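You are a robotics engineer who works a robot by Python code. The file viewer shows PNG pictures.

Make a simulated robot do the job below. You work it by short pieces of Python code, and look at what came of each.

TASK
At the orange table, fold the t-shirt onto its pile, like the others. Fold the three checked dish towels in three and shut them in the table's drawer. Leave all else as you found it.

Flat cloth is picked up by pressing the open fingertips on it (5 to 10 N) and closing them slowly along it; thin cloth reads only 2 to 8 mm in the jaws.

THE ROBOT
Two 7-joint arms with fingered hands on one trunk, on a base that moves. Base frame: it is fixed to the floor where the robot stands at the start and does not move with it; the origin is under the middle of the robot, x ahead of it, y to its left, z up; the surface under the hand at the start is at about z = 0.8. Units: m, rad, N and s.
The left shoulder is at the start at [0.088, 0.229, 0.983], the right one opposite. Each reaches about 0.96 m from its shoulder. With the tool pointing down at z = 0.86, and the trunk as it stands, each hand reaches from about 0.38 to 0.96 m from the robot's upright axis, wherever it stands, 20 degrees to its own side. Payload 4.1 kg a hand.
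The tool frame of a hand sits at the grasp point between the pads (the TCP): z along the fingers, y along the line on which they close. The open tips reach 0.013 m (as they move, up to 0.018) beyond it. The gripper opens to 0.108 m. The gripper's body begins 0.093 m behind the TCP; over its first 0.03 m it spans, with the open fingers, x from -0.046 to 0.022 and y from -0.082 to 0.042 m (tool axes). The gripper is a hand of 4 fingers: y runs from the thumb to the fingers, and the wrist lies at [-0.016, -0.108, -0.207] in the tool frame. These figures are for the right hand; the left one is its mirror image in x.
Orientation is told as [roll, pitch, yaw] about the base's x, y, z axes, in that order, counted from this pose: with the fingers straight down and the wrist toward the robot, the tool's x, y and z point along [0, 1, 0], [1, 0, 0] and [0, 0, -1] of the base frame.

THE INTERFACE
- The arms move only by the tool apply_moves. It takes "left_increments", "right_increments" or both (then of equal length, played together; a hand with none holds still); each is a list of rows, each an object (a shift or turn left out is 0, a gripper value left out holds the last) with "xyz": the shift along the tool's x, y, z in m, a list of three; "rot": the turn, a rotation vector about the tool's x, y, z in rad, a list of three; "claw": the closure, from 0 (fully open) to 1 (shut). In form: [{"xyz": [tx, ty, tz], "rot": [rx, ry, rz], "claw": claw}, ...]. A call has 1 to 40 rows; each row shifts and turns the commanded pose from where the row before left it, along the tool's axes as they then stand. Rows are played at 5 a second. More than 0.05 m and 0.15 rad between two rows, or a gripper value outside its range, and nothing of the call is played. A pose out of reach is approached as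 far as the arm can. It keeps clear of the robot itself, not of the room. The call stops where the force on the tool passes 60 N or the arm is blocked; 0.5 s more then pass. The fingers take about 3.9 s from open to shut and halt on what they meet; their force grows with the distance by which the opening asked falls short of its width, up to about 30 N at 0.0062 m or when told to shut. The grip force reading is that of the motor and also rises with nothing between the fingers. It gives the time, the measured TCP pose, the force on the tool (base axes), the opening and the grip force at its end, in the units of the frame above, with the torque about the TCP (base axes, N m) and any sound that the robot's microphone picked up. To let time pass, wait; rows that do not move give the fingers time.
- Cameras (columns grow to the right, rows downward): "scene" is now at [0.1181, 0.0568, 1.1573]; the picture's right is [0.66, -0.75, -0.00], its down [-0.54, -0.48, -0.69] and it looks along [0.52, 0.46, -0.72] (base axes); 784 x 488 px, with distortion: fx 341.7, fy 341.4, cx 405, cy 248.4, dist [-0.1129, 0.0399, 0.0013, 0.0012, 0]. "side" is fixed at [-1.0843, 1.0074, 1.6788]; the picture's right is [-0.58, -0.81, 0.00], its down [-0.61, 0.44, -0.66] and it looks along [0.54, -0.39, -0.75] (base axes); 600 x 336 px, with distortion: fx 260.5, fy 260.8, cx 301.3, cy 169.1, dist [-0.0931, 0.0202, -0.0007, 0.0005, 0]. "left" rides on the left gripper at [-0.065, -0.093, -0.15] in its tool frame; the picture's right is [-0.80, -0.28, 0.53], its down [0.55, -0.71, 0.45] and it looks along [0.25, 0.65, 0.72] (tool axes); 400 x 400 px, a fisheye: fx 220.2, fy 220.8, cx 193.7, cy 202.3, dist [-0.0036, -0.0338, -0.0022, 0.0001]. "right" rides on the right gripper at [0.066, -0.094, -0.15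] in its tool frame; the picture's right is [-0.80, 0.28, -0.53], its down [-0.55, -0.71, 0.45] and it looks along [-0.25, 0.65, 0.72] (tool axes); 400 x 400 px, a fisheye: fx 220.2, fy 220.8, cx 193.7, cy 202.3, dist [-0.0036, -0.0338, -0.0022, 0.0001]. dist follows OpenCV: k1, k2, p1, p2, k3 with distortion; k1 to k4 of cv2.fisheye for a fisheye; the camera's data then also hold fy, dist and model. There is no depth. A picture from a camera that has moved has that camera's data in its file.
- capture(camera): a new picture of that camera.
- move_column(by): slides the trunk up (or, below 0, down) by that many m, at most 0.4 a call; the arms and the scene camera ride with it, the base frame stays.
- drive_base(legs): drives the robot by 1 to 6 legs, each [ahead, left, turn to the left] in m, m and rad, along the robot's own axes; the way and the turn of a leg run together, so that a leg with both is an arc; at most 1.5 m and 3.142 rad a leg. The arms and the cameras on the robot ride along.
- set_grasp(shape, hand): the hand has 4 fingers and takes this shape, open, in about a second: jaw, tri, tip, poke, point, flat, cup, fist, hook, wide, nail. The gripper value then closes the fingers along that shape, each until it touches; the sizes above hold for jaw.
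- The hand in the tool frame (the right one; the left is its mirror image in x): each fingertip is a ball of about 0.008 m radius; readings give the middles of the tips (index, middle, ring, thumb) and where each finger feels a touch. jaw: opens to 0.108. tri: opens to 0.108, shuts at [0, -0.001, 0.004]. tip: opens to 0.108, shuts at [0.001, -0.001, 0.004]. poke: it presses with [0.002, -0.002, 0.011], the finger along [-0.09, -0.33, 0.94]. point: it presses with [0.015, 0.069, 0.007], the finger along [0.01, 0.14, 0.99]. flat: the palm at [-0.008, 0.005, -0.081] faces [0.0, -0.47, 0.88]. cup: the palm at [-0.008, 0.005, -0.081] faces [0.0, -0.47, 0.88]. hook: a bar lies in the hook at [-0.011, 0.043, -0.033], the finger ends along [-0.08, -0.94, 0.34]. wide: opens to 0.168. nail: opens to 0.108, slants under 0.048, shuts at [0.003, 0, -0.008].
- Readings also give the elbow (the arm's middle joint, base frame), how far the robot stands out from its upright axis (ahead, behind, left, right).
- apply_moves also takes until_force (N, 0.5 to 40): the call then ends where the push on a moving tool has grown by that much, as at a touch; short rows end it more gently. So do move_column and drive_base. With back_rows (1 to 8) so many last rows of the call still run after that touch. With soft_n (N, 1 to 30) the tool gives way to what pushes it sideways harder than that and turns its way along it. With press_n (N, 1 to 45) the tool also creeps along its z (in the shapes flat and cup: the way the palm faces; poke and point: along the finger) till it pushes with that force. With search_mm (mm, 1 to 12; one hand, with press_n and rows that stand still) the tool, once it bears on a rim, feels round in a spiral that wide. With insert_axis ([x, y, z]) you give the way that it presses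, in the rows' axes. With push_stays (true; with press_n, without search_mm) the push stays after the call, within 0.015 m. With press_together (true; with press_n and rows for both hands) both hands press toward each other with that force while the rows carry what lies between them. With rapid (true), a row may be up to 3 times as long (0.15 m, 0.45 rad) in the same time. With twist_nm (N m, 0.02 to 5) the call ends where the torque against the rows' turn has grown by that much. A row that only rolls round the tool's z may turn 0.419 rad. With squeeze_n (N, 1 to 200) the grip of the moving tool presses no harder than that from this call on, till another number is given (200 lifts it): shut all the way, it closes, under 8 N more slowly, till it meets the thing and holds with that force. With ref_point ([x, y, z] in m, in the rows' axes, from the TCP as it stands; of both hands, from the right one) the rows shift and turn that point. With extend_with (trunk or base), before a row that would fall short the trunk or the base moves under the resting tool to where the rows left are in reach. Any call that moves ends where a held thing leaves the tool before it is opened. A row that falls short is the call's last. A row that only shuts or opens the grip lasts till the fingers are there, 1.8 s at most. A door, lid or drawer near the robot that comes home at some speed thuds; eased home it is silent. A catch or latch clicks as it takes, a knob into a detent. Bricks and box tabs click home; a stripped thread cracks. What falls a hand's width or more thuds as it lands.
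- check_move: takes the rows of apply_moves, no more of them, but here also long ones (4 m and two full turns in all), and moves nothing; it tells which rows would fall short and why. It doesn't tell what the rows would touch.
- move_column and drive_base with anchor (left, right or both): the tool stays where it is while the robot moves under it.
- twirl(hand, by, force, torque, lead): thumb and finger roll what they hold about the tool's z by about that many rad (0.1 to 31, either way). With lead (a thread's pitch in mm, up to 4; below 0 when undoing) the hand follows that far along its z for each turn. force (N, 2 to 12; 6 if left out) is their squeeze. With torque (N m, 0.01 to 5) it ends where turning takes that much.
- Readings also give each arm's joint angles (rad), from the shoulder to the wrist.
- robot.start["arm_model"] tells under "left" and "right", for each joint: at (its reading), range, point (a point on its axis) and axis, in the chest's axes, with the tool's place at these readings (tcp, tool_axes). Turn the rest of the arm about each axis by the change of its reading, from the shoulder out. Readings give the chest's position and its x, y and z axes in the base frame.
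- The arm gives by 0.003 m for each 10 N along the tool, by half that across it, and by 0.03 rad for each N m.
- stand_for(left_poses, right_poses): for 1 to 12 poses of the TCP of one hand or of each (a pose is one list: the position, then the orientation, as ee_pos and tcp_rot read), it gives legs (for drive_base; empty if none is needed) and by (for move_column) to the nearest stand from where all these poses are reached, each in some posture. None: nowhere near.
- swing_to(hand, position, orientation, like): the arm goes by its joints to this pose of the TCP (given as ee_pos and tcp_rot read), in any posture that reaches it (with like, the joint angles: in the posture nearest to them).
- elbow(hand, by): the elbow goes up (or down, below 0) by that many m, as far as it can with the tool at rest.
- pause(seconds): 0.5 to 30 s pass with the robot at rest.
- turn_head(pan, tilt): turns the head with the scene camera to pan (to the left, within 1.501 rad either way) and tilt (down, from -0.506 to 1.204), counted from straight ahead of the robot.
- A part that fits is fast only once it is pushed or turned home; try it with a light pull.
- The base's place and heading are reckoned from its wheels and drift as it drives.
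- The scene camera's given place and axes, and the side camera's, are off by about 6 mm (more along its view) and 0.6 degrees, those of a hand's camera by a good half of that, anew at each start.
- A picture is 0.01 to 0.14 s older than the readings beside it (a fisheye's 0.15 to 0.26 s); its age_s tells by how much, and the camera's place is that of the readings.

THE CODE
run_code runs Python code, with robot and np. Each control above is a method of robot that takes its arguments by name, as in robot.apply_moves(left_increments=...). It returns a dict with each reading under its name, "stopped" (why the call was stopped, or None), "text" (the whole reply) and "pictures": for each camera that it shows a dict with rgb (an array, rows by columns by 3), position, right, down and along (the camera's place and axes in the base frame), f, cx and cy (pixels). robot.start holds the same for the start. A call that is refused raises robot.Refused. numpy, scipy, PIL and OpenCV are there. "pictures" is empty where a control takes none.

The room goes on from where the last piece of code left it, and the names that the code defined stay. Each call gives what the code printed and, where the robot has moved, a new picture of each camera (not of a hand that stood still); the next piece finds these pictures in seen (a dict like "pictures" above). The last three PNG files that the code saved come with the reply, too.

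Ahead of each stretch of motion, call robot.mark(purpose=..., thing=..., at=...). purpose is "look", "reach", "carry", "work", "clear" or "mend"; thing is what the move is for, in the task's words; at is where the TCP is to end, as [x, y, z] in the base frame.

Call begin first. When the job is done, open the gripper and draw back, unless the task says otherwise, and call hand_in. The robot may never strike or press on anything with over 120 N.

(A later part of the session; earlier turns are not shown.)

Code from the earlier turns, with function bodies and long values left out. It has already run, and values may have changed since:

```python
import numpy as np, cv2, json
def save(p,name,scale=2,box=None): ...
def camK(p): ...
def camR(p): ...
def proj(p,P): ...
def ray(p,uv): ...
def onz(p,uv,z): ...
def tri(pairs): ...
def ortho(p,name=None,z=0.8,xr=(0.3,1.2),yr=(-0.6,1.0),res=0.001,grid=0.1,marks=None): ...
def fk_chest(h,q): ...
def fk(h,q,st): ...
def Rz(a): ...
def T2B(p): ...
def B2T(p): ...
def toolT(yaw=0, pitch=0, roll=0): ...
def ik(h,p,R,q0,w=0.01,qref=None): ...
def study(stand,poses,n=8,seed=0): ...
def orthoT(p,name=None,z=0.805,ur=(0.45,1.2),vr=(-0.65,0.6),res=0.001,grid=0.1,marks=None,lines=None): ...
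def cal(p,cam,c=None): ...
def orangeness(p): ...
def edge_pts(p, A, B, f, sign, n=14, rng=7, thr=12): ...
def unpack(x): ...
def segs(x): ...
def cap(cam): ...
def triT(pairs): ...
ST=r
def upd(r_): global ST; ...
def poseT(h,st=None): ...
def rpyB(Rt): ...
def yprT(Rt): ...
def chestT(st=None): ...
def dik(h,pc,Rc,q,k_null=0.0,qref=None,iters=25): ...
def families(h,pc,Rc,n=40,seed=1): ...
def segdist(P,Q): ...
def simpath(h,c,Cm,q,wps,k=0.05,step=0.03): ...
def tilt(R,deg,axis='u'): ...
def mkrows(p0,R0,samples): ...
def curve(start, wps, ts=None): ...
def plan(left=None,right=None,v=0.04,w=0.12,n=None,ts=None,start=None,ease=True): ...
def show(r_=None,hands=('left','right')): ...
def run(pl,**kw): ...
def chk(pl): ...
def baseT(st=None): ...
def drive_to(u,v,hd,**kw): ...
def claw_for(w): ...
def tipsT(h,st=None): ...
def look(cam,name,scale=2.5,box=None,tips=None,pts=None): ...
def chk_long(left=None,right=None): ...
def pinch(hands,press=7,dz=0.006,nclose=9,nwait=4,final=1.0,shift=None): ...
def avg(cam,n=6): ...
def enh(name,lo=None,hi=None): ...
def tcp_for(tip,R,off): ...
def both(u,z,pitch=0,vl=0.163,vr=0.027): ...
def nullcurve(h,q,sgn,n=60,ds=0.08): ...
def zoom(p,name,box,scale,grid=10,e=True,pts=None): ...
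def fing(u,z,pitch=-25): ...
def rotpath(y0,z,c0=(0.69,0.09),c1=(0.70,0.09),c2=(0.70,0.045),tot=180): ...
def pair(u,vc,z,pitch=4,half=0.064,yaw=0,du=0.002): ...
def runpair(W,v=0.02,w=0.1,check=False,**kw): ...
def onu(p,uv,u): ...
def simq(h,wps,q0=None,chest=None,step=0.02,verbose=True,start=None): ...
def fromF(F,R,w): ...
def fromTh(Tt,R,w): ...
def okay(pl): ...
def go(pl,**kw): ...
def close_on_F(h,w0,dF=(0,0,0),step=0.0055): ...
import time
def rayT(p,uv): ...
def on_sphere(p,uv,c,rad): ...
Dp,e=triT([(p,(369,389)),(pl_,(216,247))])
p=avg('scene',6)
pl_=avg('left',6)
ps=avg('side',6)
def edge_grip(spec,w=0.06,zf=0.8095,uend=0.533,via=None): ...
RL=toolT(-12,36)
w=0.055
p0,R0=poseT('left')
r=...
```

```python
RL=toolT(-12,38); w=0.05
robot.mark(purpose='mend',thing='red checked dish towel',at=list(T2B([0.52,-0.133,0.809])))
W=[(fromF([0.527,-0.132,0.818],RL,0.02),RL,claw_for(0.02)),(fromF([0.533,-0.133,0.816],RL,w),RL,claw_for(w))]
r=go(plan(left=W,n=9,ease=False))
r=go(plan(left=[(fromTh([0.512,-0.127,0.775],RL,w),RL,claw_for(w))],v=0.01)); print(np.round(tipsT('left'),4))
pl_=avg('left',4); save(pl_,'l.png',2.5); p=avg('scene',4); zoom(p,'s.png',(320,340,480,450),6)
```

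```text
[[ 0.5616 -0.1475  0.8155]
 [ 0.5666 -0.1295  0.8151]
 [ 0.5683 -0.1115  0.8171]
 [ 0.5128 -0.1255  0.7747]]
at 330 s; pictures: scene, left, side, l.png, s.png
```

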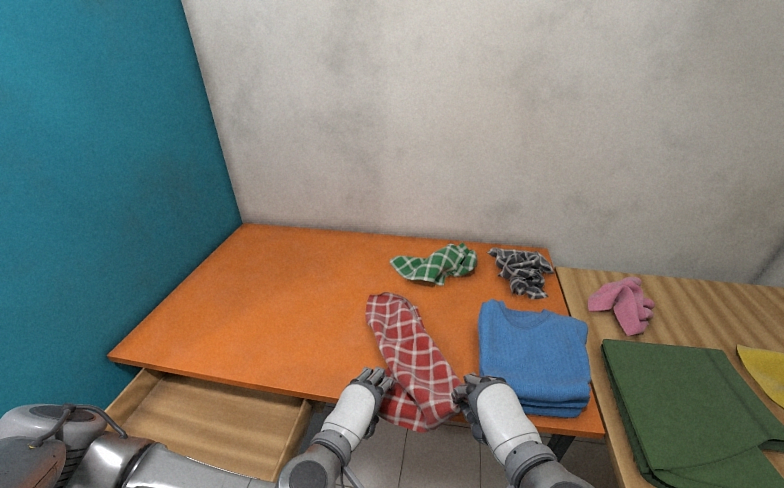

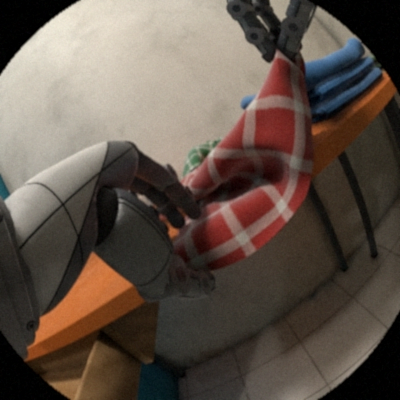

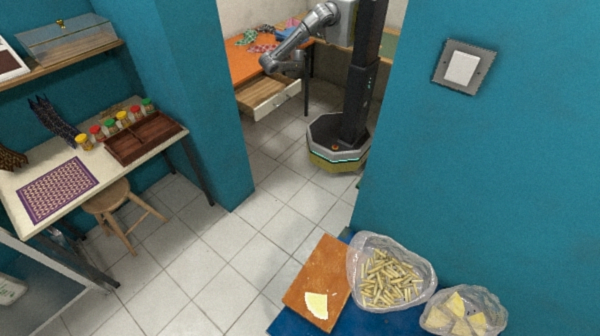

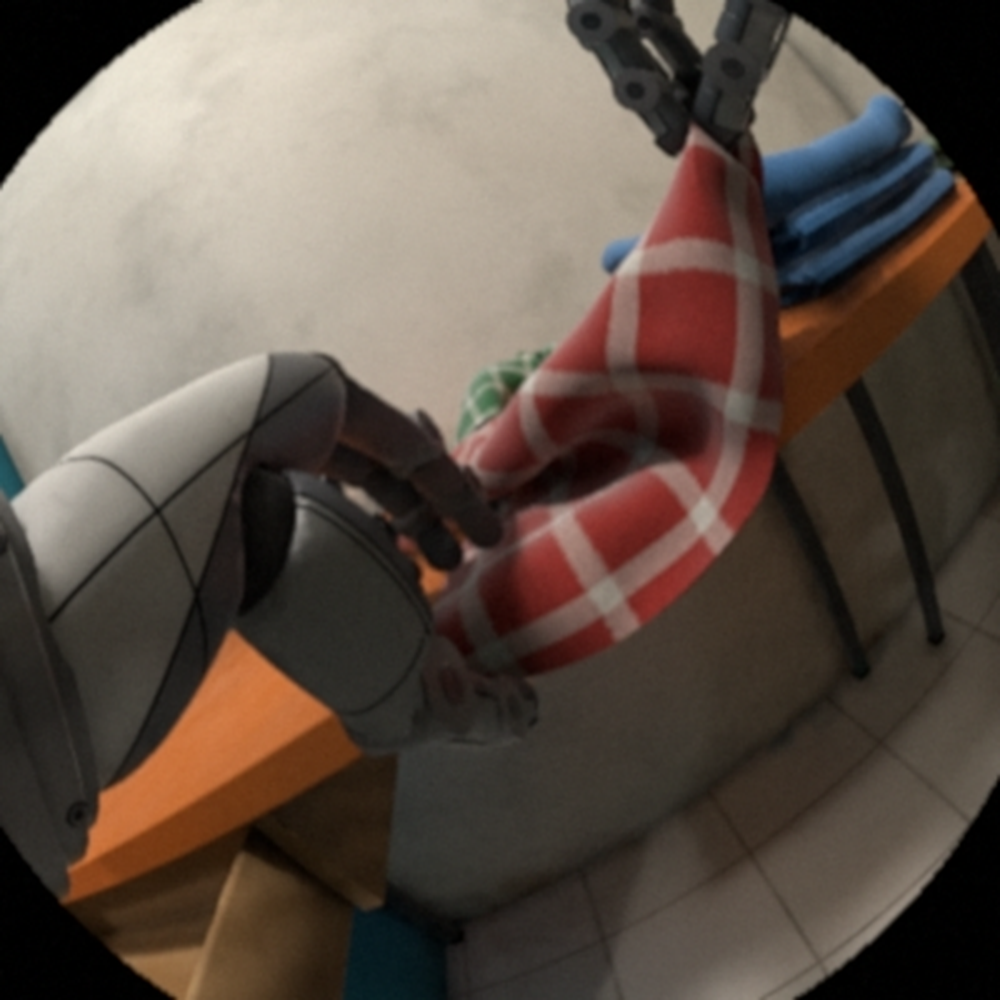

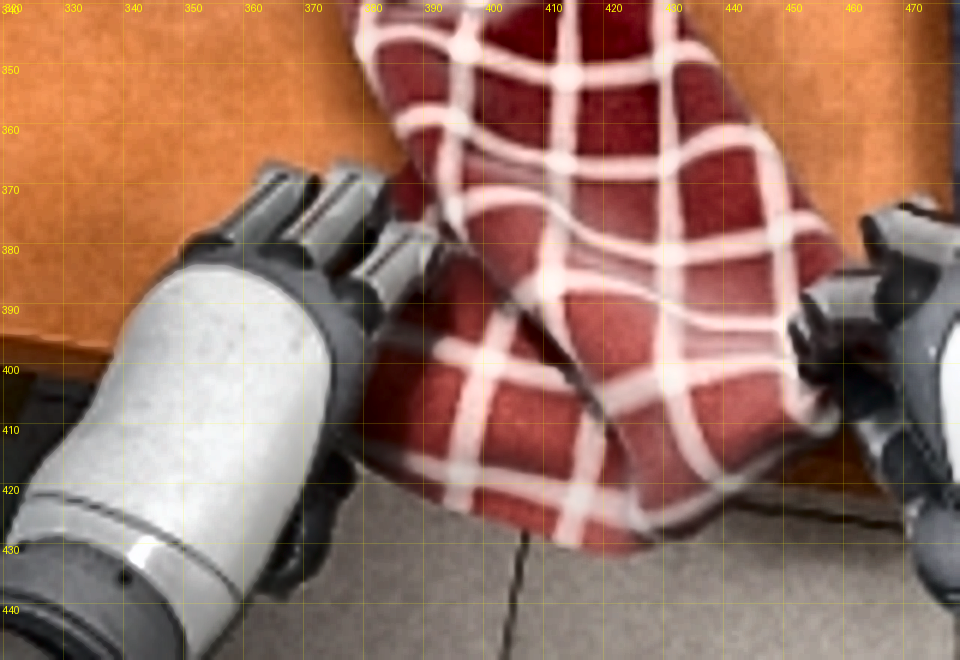

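```python
for nm,a,b in [('j1i9',(396.5,418),(243,238)),('j1 edge',(395.5,424.5),(250,254)),('j1i8',(400.5,399.5),(224,205)),('j2i9',(415.5,422.5),(282,206)),('j2 edge',(414,431),(288,220))]:
    print(nm,triT([(p,a),(pl_,b)]))
pl_=avg('left',8); zoom(pl_,'l.png',(150,190,270,310),8)
pr_=avg('right',6); zoom(pr_,'r.png',(20,170,200,310),6)
print({k:v for k,v in ST.items() if 'touch' in k})
```

```text
j1i9 (array([ 0.5169, -0.1663,  0.7845]), array([0.0007, 0.0007]))
j1 edge (array([ 0.5098, -0.1644,  0.7731]), array([0.0004, 0.0004]))
j1i8 (array([ 0.5429, -0.1702,  0.8076]), array([0.001, 0.001]))
j2i9 (array([ 0.5112, -0.2038,  0.7884]), array([0.0011, 0.0011]))
j2 edge (array([ 0.4989, -0.2009,  0.7815]), array([0.0011, 0.0011]))
{}
at 330 s; pictures: l.png, r.png
```

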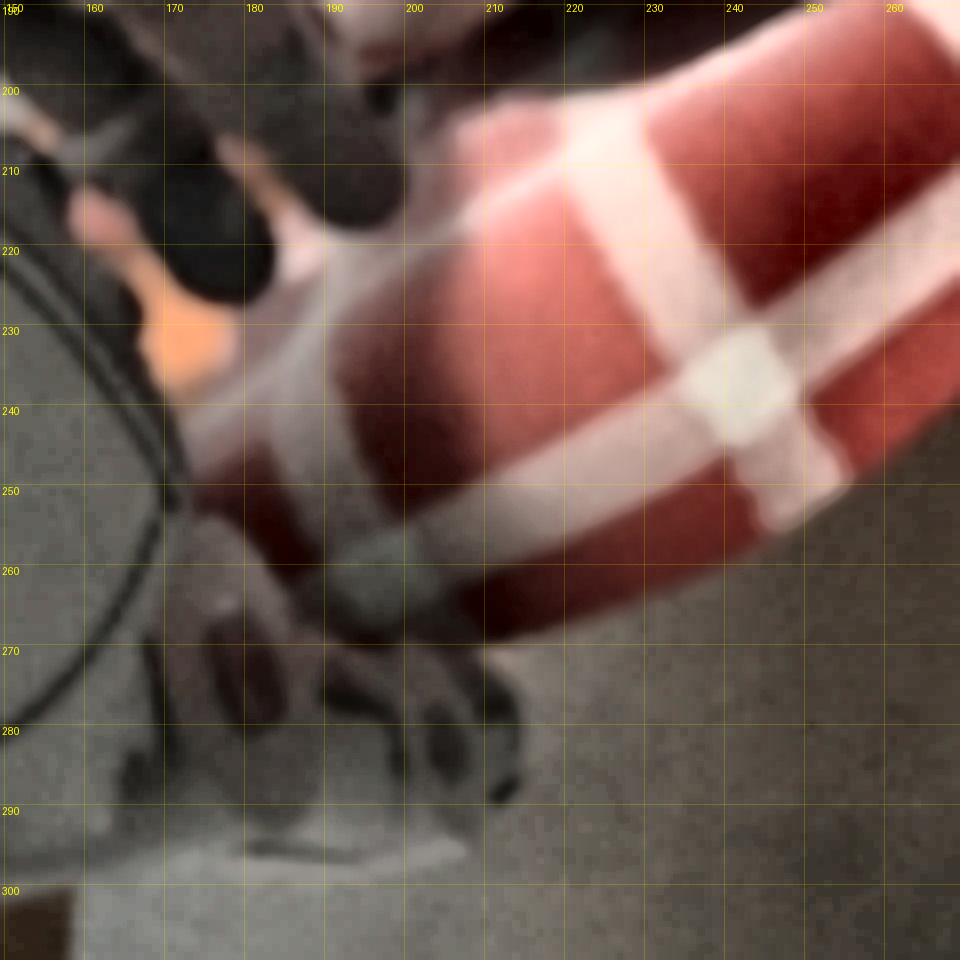

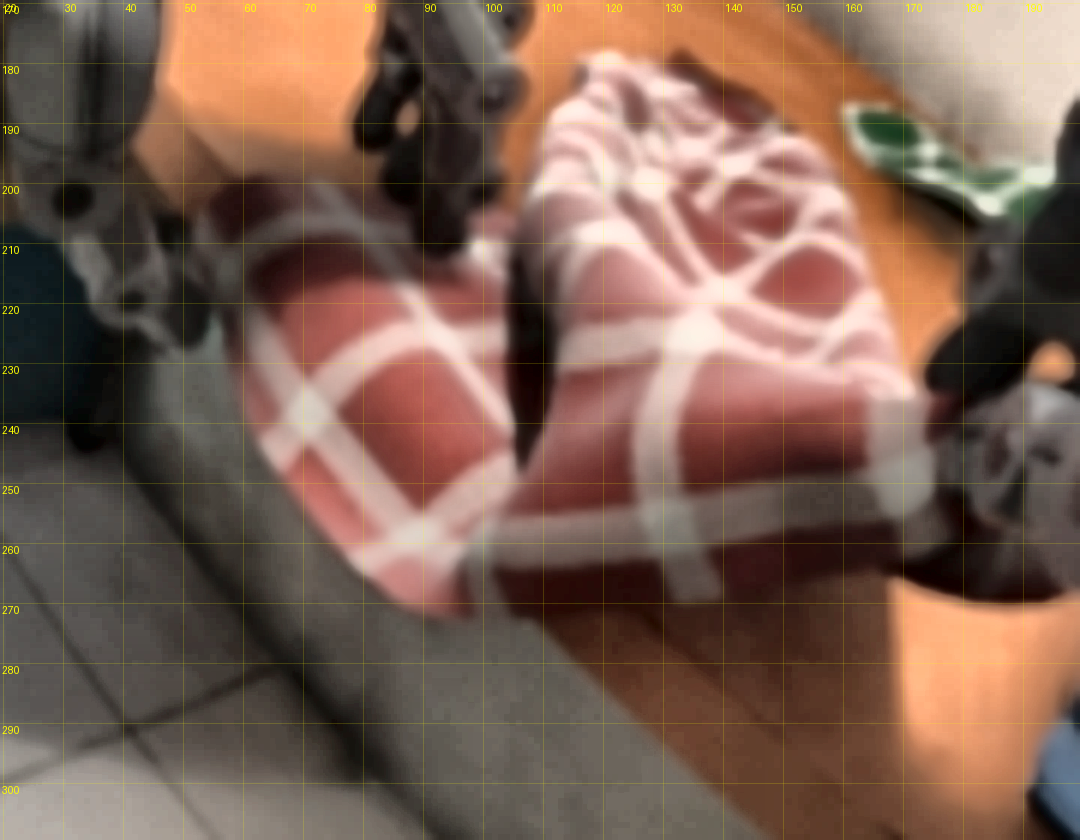

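```python
RL=toolT(-6,45); w=0.056
robot.mark(purpose='mend',thing='red checked dish towel',at=list(T2B([0.52,-0.133,0.809])))
W=[(fromF([0.549,-0.135,0.817],toolT(-9,42),w),toolT(-9,42),claw_for(w)),(fromF([0.548,-0.135,0.8095],RL,w),RL,claw_for(w))]
r=go(plan(left=W,v=0.008,w=0.04))
W=[(fromF([0.5675,-0.135,0.8095],RL,w),RL,claw_for(w)),(fromF([0.568,-0.135,0.815],RL,w),RL,claw_for(w))]
r=go(plan(left=W,v=0.006)); show(r,('left',)); print(np.round(tipsT('left'),4))
pl_=avg('left',4); zoom(pl_,'l.png',(130,170,290,330),6); pr_=avg('right',4); zoom(pr_,'r.png',(20,170,200,310),6)
```

```text
t 333.8 stopped: None
  left [ 0.5407 -0.1317  0.7922] [-6.  44.8  0.1] w 0.0548 gf 0.1 F [-2.2, 1.7, -0.5] elb [0.27 0.23 0.94] q [ 0.48  0.79 -1.54  1.99 -0.98 -1.36  1.9 ]
    left joints allow a turn about the tool's z of : [2.443, -2.269]
[[ 0.5674 -0.1435  0.8138]
 [ 0.5699 -0.1242  0.8152]
 [ 0.569  -0.1064  0.8163]
 [ 0.5185 -0.1261  0.7651]]
at 334 s; pictures: scene, left, side, l.png, r.png
```

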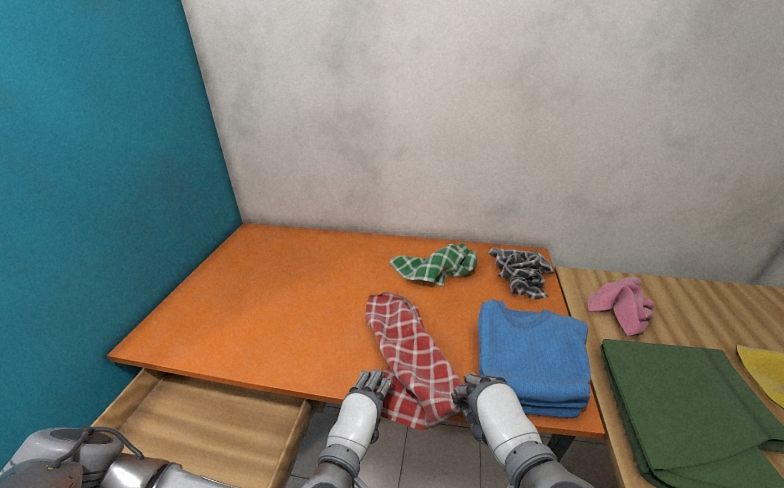

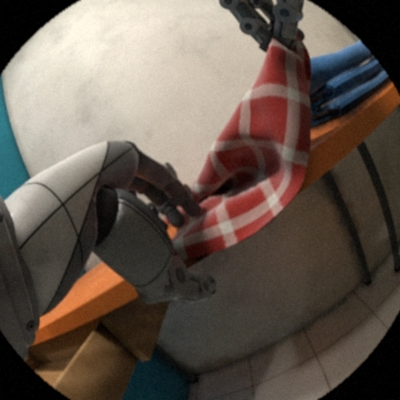

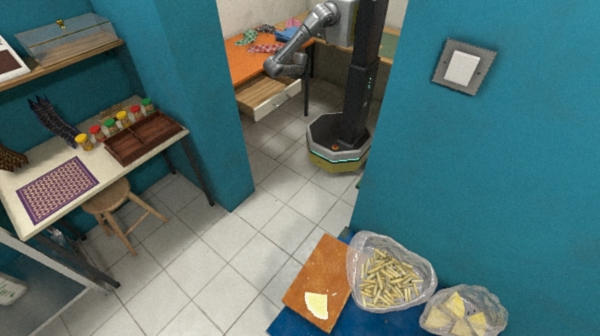

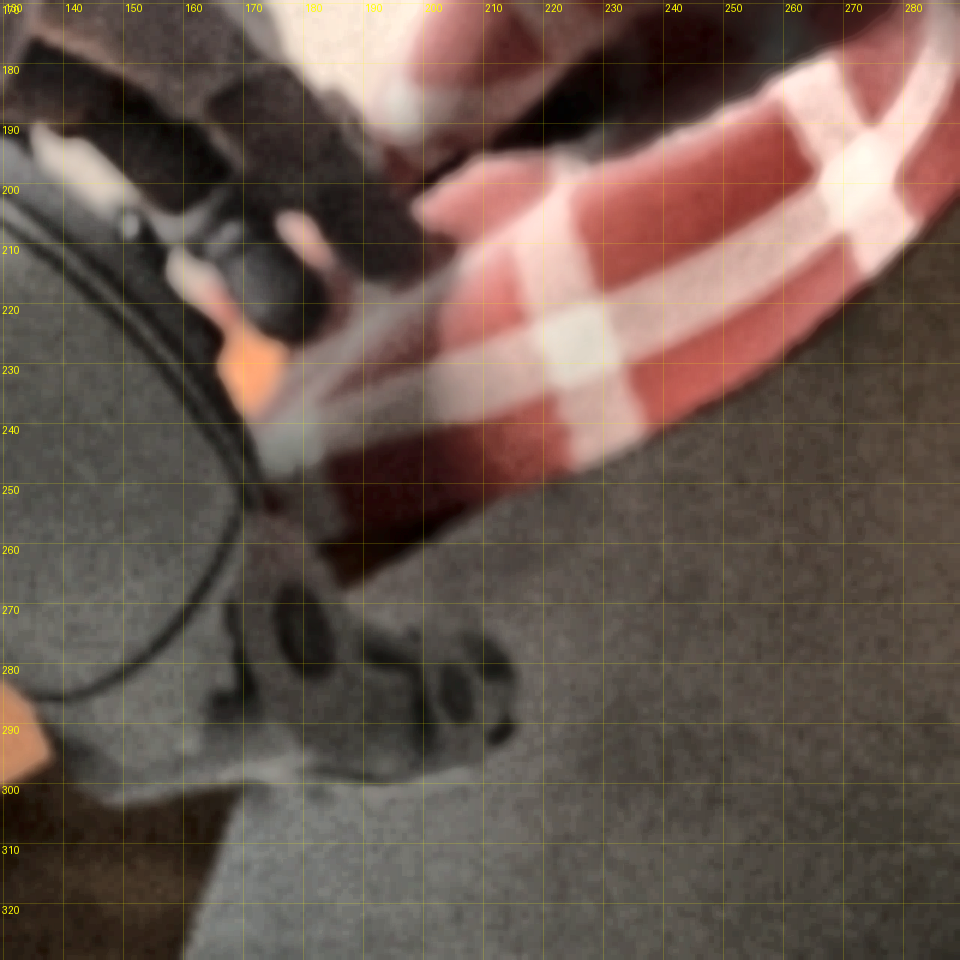

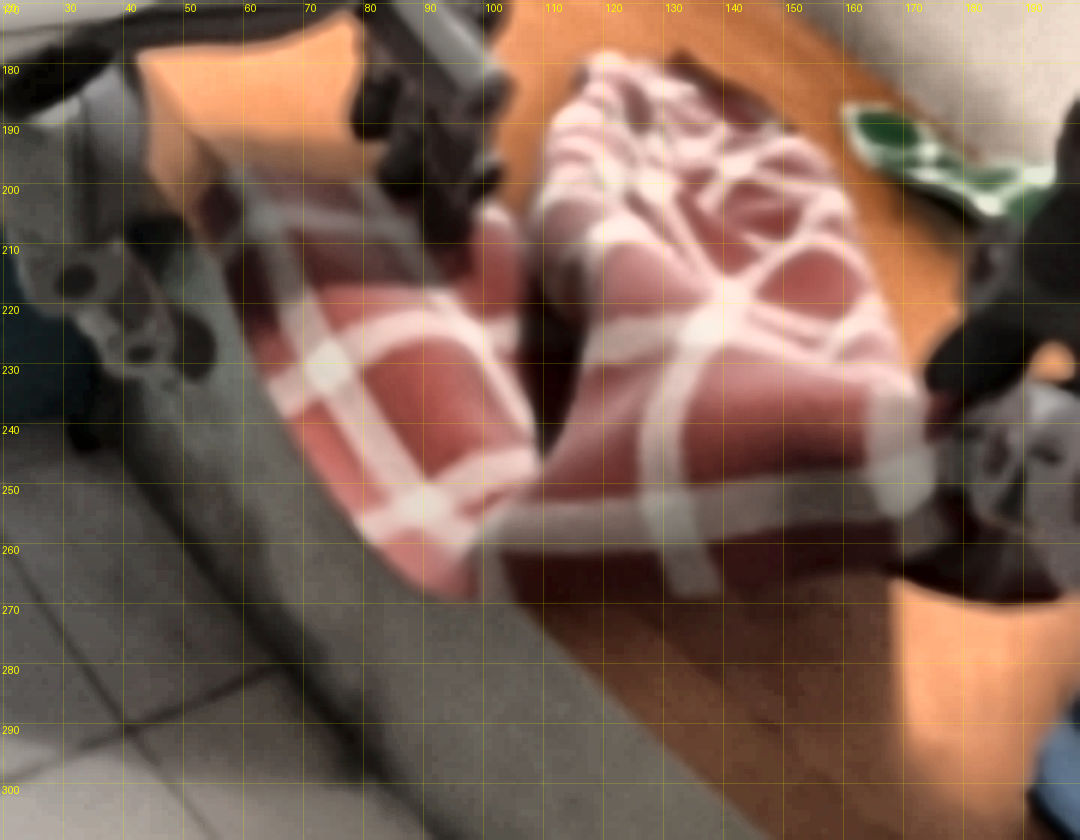

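```python
for nm,a,b in [('j0i9',(177,243),(62.5,206)),('j0 edge',(184,259),(56.5,210)),('j1i9',(225,228),(74,231)),('j1 edge',(231,245),(66,236)),('j2i9',(273,199),(89.5,254)),('thumb',(206,285),(49,226))]:
    print(nm,triT([(pl_,a),(pr_,b)]))
```

```text
j0i9 (array([ 0.5196, -0.1259,  0.8045]), array([0.0002, 0.0002]))
j0 edge (array([ 0.5168, -0.1224,  0.7931]), array([0.0019, 0.0019]))
j1i9 (array([ 0.5177, -0.1621,  0.7942]), array([0.0002, 0.0002]))
j1 edge (array([ 0.5106, -0.1591,  0.7837]), array([0.0003, 0.0003]))
j2i9 (array([ 0.5106, -0.2008,  0.7937]), array([0.0001, 0.0001]))
thumb (array([ 0.5109, -0.1256,  0.7686]), array([0.002, 0.002]))
at 334 s; pictures: none, as the robot has not moved
```

```python
def sweep_close(h,w0,uT=0.518,zf=0.8095,step=0.0045,zend=0.812):
    # thumb rises along the table's front face while the fingertips sweep the cloth onto it
    p0,R0=poseT(h); n=int(np.ceil(w0/step)); poses=[]
    F0=p0+R0@np.array([0,w0/2+0.0075,0.004]); y=R0[:,1]
    T0=F0-(w0+0.016)*y
    for i in range(1,n+1):
        w=w0*(1-i/n); a=i/n
        F=np.array([T0[0]+(w+0.016)*y[0],F0[1],F0[2]+(zend-zf)*a**4])
        poses.append((fromF(F,R0,w),R0,float(claw_for(w)) if i<n else 1.0))
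    return mkrows(p0,R0,poses)+[{'xyz':[0,0,0]}]*2
RL=toolT(-8,25); w=0.0445
robot.mark(purpose='mend',thing='red checked dish towel',at=list(T2B([0.52,-0.133,0.809])))
W=[(fromF([0.552,-0.133,0.820],toolT(-7,32),w),toolT(-7,32),claw_for(w)),(fromF([0.547,-0.133,0.8095],RL,w),RL,claw_for(w))]
r=go(plan(left=W,v=0.012,w=0.07))
r=go(plan(left=[(fromF([0.572,-0.133,0.8095],RL,w),RL,claw_for(w))],v=0.008)); print(np.round(tipsT('left'),4))
pl_=avg('left',4); zoom(pl_,'l.png',(130,170,290,330),6); pr_=avg('right',4); zoom(pr_,'r.png',(20,150,200,310),6)
```

```text
[[ 0.5709 -0.1419  0.8104]
 [ 0.5723 -0.1228  0.8103]
 [ 0.5753 -0.1053  0.8139]
 [ 0.5179 -0.1226  0.7864]]
at 337 s; pictures: scene, left, side, l.png, r.png
```

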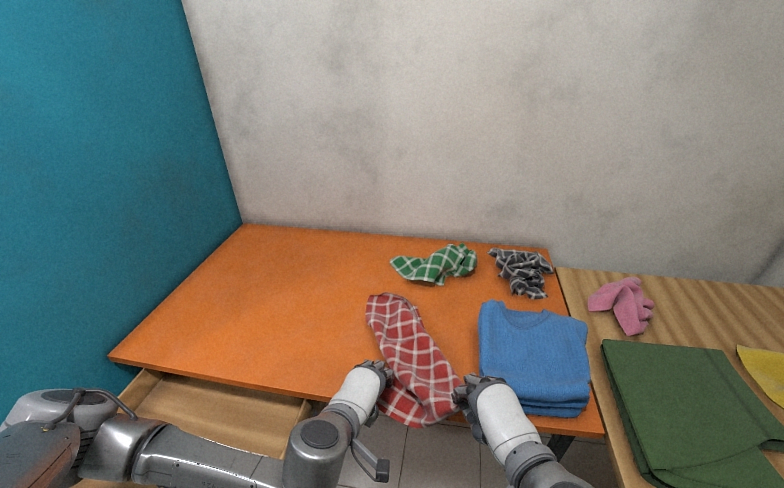

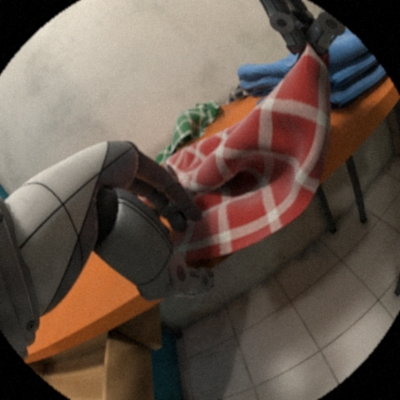

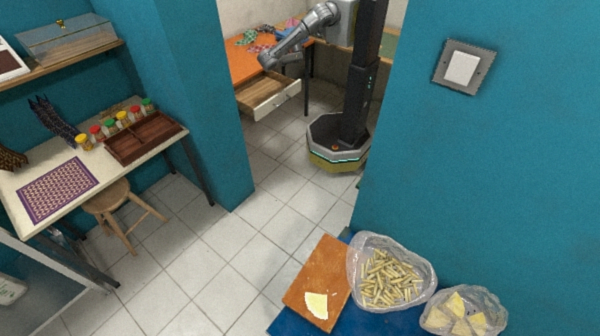

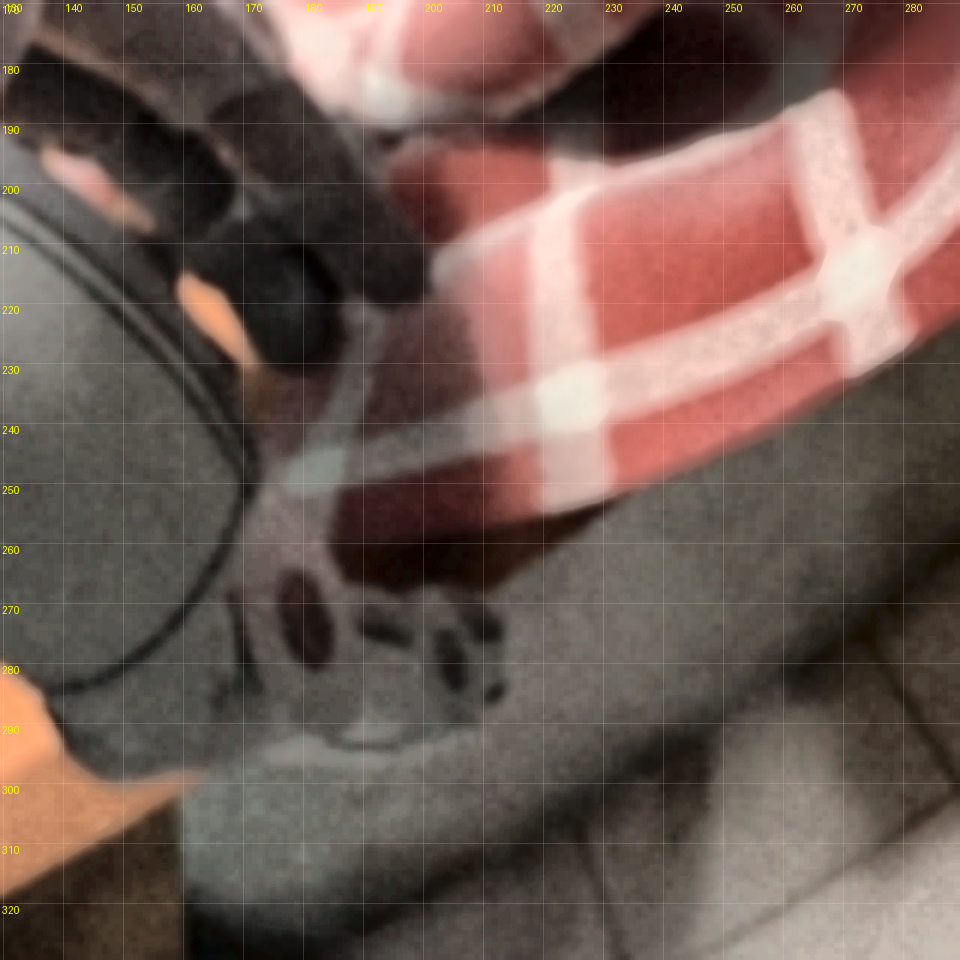

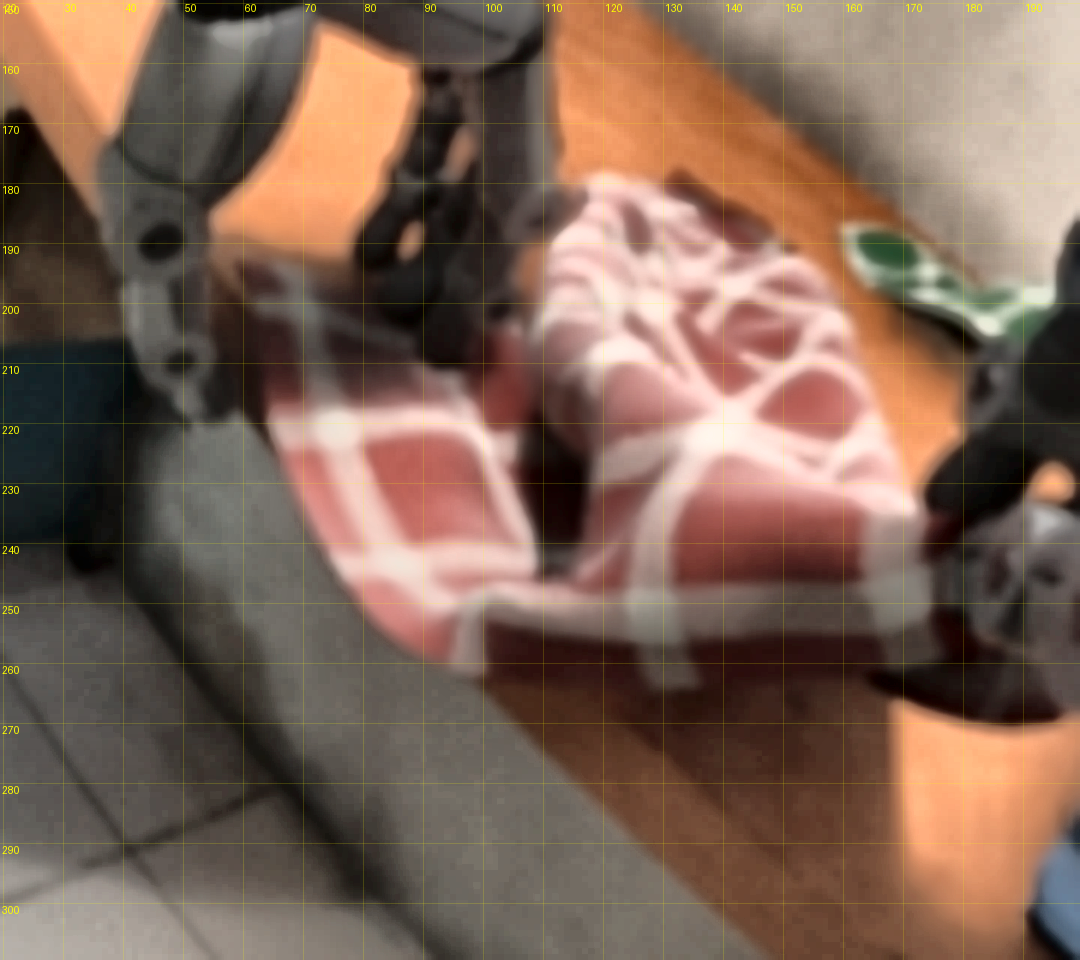

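```python
r=go({'left_increments':sweep_close('left',w)}); show(r,('left',)); print(np.round(tipsT('left'),4))
p0,R0=poseT('left')
if r['left_grip_force']>25:
    robot.mark(purpose='work',thing='red checked dish towel',at=list(T2B([0.50,-0.03,1.26])))
    r=go(plan(left=[(p0+[-0.005,0.01,0.06],toolT(-12,25),1.0)],v=0.025)); show(r,('left',))
look('left','l.png',2.5)
```

```text
t 339.9 stopped: None
  left [ 0.5239 -0.1314  0.8131] [-7.9 25.  -0.1] w 0.0 gf 29.9 F [-2.3, 1.6, 4.3] elb [0.3  0.24 0.98] q [ 0.57  0.86 -1.5   2.26 -0.5  -1.39  1.66]
    left_mean force : [-1.73, 1.21, 3.46]
    right_mean force : [-1.13, 1.01, -1.6]
    left joints allow a turn about the tool's z of : [4.189, -1.571]
[[ 0.5289 -0.1394  0.8102]
 [ 0.5327 -0.1239  0.8114]
 [ 0.5275 -0.1045  0.8131]
 [ 0.5192 -0.132   0.8063]]
t 341.2 stopped: None
  left [ 0.5196 -0.1207  0.8714] [-12.1  24.7  -0.1] w 0.0 gf 29.5 F [-1.4, 0.4, 0.1] elb [0.31 0.27 1.02] q [ 0.64  0.98 -1.48  2.43 -0.4  -1.38  1.6 ]
    left joints allow a turn about the tool's z of : [4.189, -1.396]
at 341 s; pictures: scene, left, side, l.png
```

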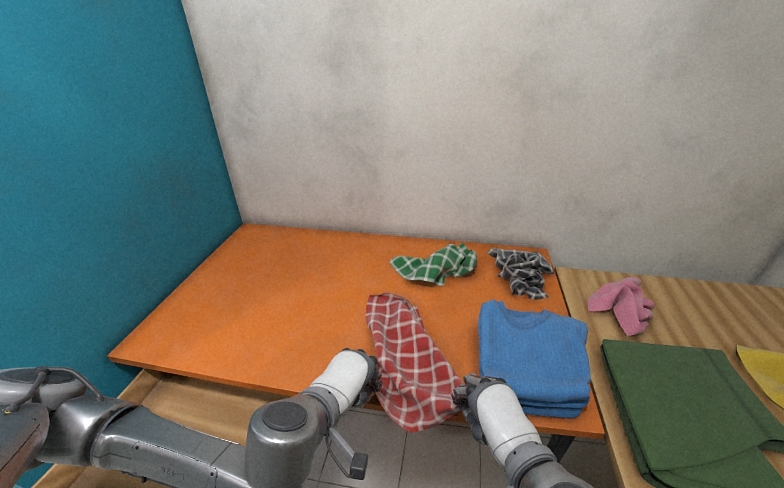

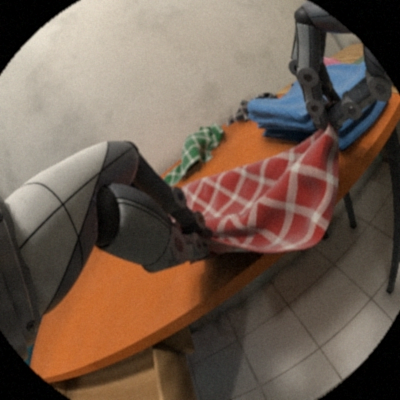

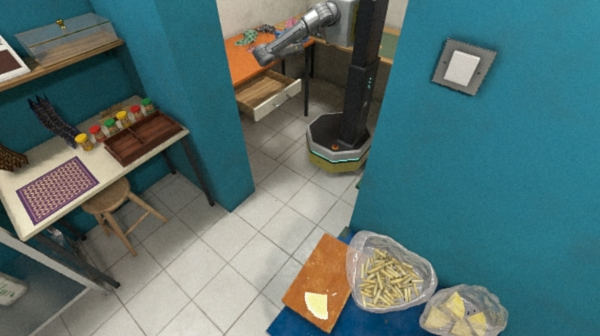

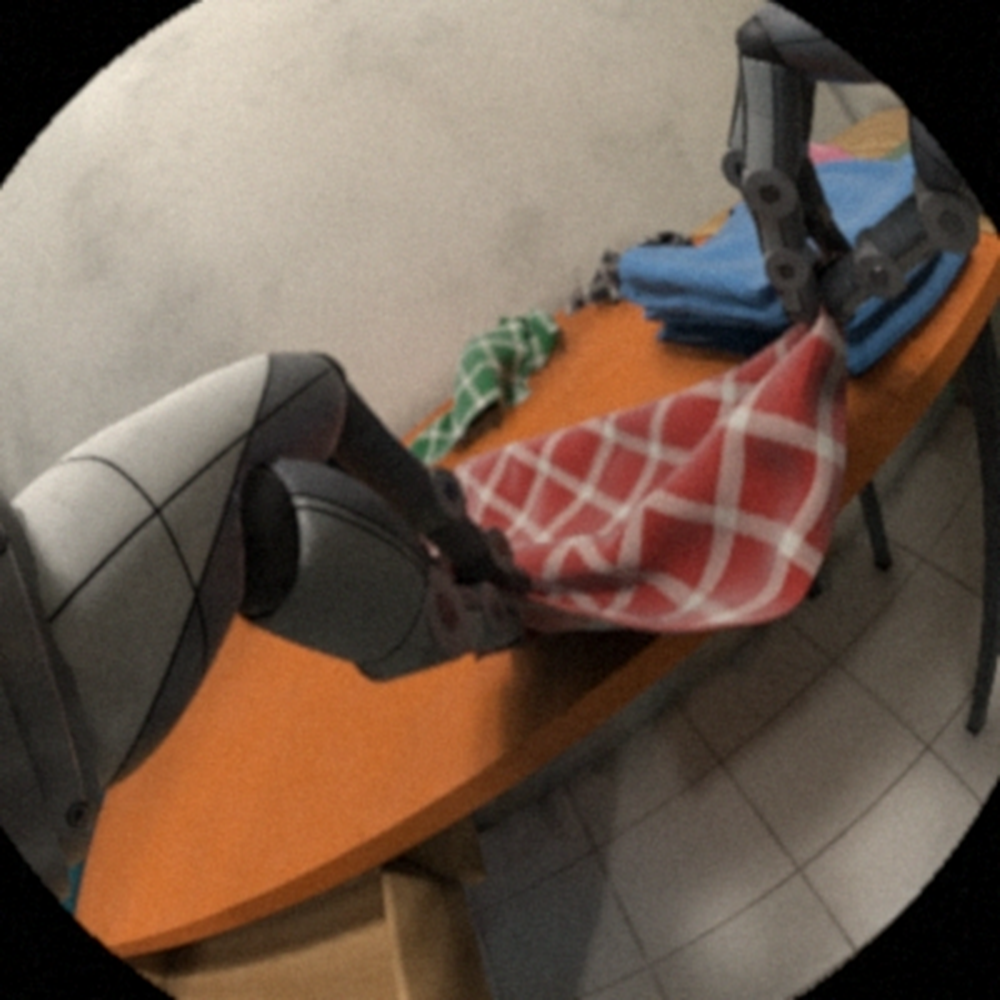

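```python
VC=-0.12
def both(u,z,pitch,half,yaw=18,vc=None,claw=1.0):
    vc=VC if vc is None else vc
    return ([u,vc+half,z],toolT(-yaw,pitch),claw),([u,vc-half,z],toolT(yaw,pitch),claw)
def planb(W,**kw): return plan(left=[w_[0] for w_ in W],right=[w_[1] for w_ in W],**kw)
W=[both(0.575,0.97,18,0.095,20,vc=-0.16),both(0.60,1.10,8,0.104,22,vc=-0.125),both(0.575,1.225,0,0.108,25)]
simq('left',[w_[0] for w_ in W]); simq('right',[w_[1] for w_ in W])
robot.mark(purpose='work',thing='red checked dish towel',at=list(T2B(W[-1][0][0])))
r=go(planb(W,v=0.035)); show(r)
time.sleep(0.5)
p=avg('scene',4); save(p,'s.png',2); ps=avg('side',4); zoom(ps,'sd.png',(235,0,335,80),8)
```

```text
left [ 0.575 -0.065  0.97 ] err 0.000 q [ 1.18  1.37 -1.64  2.48  0.08 -0.95  1.65] elb [0.32 0.32 1.22] max elb v(u>.25) 0.32
left [ 0.6   -0.021  1.1  ] err 0.000 q [ 1.81  1.55 -1.79  2.43  0.97 -0.77  1.19] elb [0.27 0.31 1.35] max elb v(u>.25) 0.32
left [ 0.575 -0.012  1.225] err 0.000 q [ 2.09  1.56 -1.61  2.28  1.71 -1.04  0.76] elb [0.25 0.3  1.4 ] max elb v(u>.25) 0.31
right [ 0.575 -0.255  0.97 ] err 0.000 q [ 1.04  0.72 -1.32  2.39  0.2  -1.54  1.47] elb [ 0.44 -0.66  1.07] max elb v(u>.25) -0.66
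right [ 0.6   -0.229  1.1  ] err 0.000 q [ 1.33  0.69 -1.02  2.28  0.84 -1.64  1.35] elb [ 0.49 -0.62  1.18] max elb v(u>.25) -0.62
right [ 0.575 -0.228  1.225] err 0.000 q [ 1.59  0.7  -0.81  2.14  1.31 -1.75  1.26] elb [ 0.49 -0.59  1.28] max elb v(u>.25) -0.59
t 345.0 stopped: None
  left [ 0.5725 -0.0118  1.2257] [-25.1   0.3  -0. ] w 0.0 gf 30.2 F [0.8, -2.7, -0.4] elb [0.27 0.31 1.35] q [ 1.7   1.54 -1.12  2.29  1.67 -1.2   0.78]
  right [ 0.5732 -0.2266  1.226 ] [25.3  0.2  0.4] w 0.0 gf 29.7 F [-1.9, 2.6, -2.0] elb [ 0.48 -0.61  1.31] q [ 1.66  0.77 -0.91  2.16  1.35 -1.63  1.29]
    left joints allow a turn about the tool's z of : [3.491, -2.967]
    right joints allow a turn about the tool's z of : [2.443, -3.665]
at 346 s; pictures: scene, right, left, side, s.png, sd.png
```

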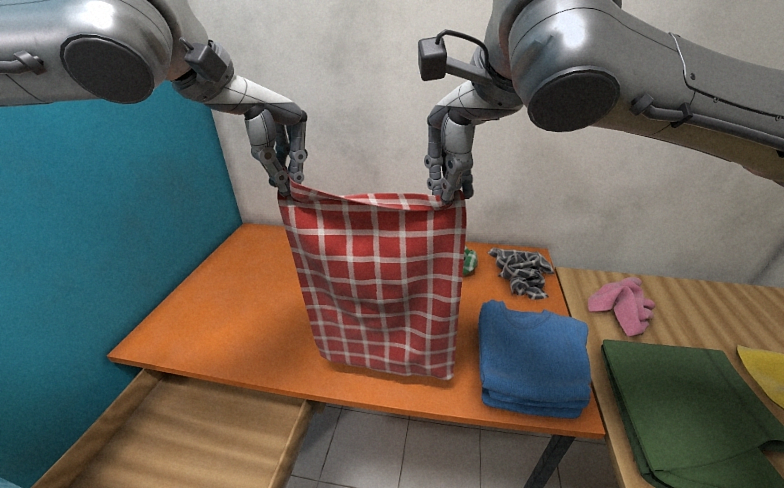

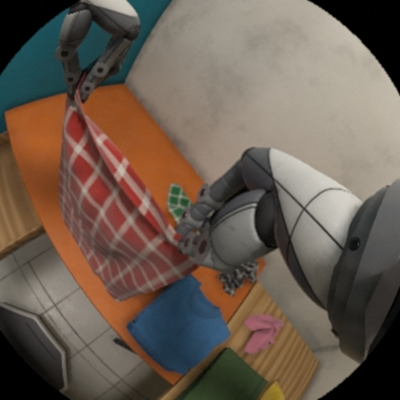

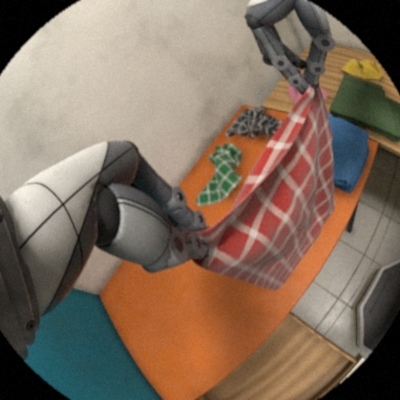

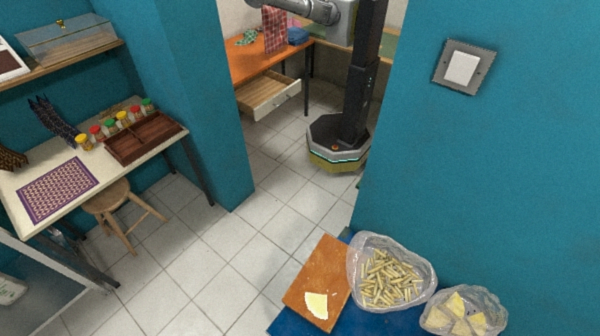

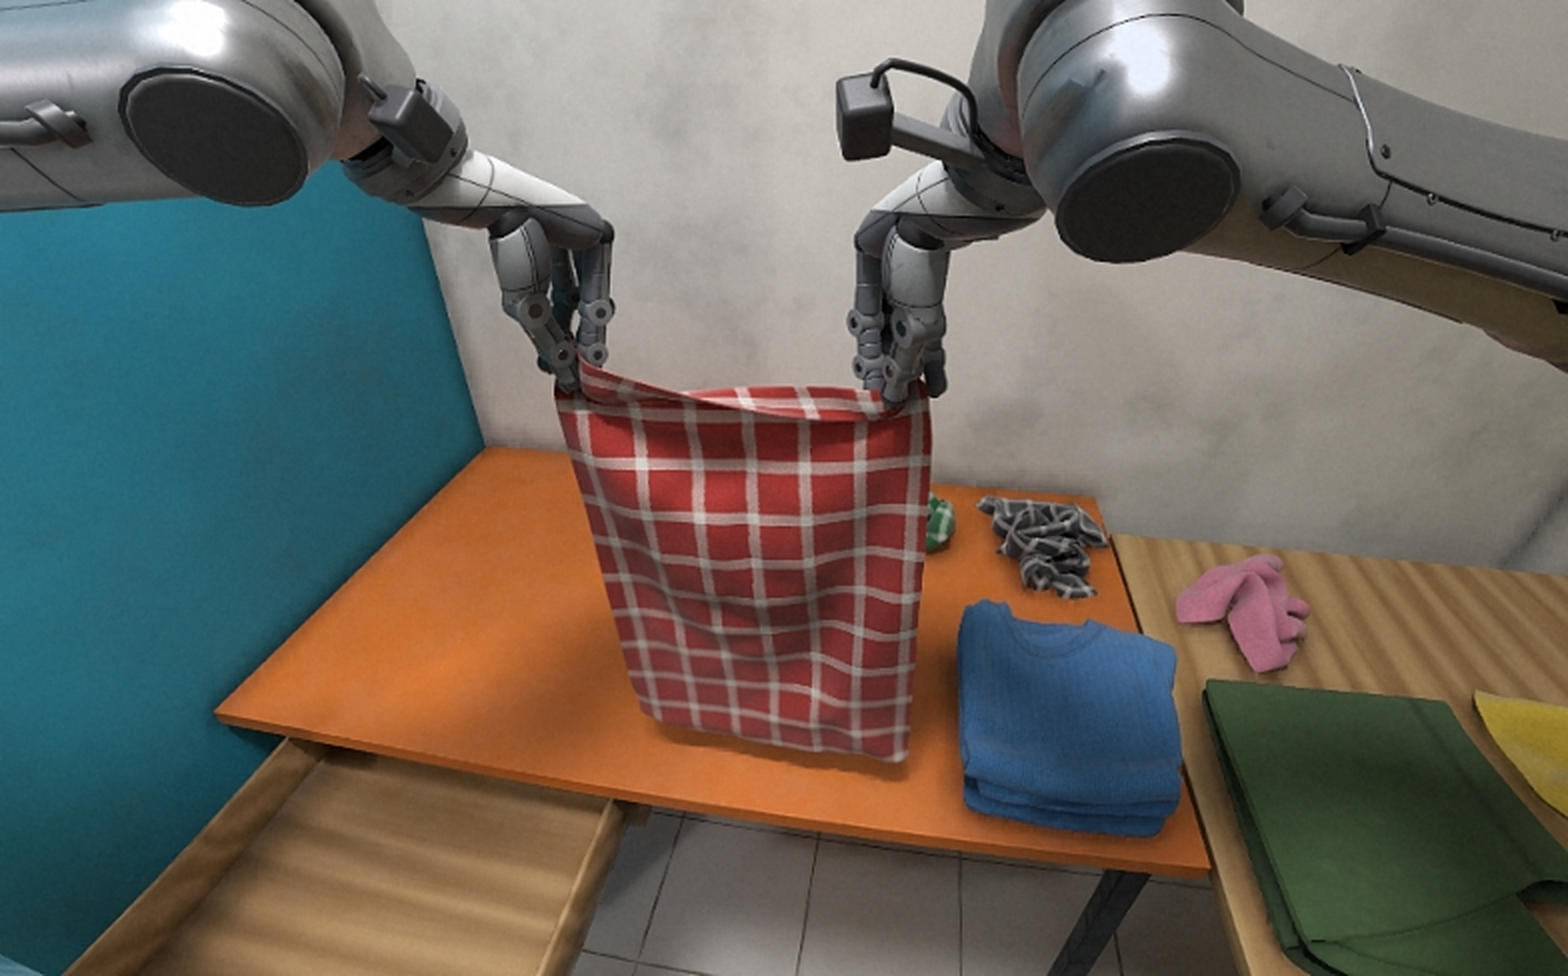

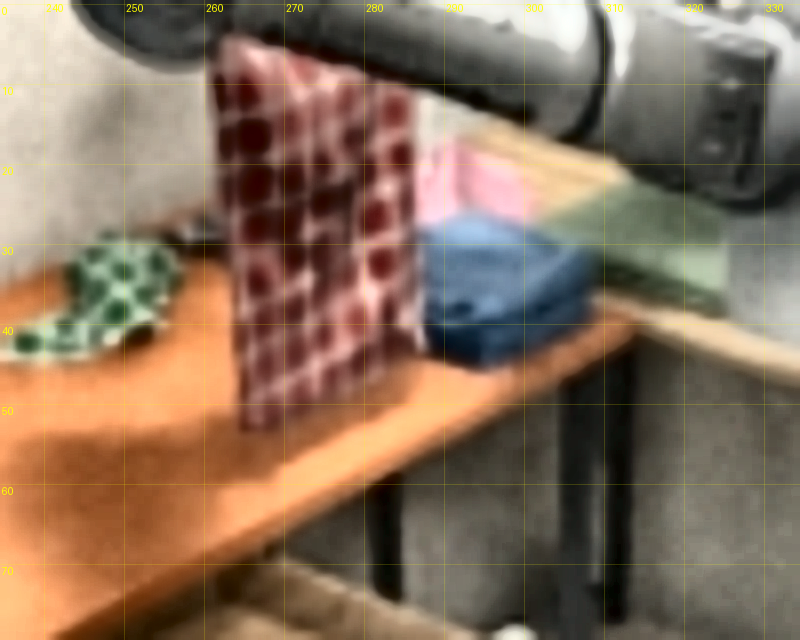

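```python
p=avg('scene',6); pl_=avg('left',6); pr_=avg('right',6)
zoom(p,'s.png',(270,170,480,395),4.5); zoom(pl_,'l.png',(180,80,350,300),4.5); zoom(pr_,'r.png',(50,80,210,310),4.5)
```

```text
at 346 s; pictures: s.png, l.png, r.png
```

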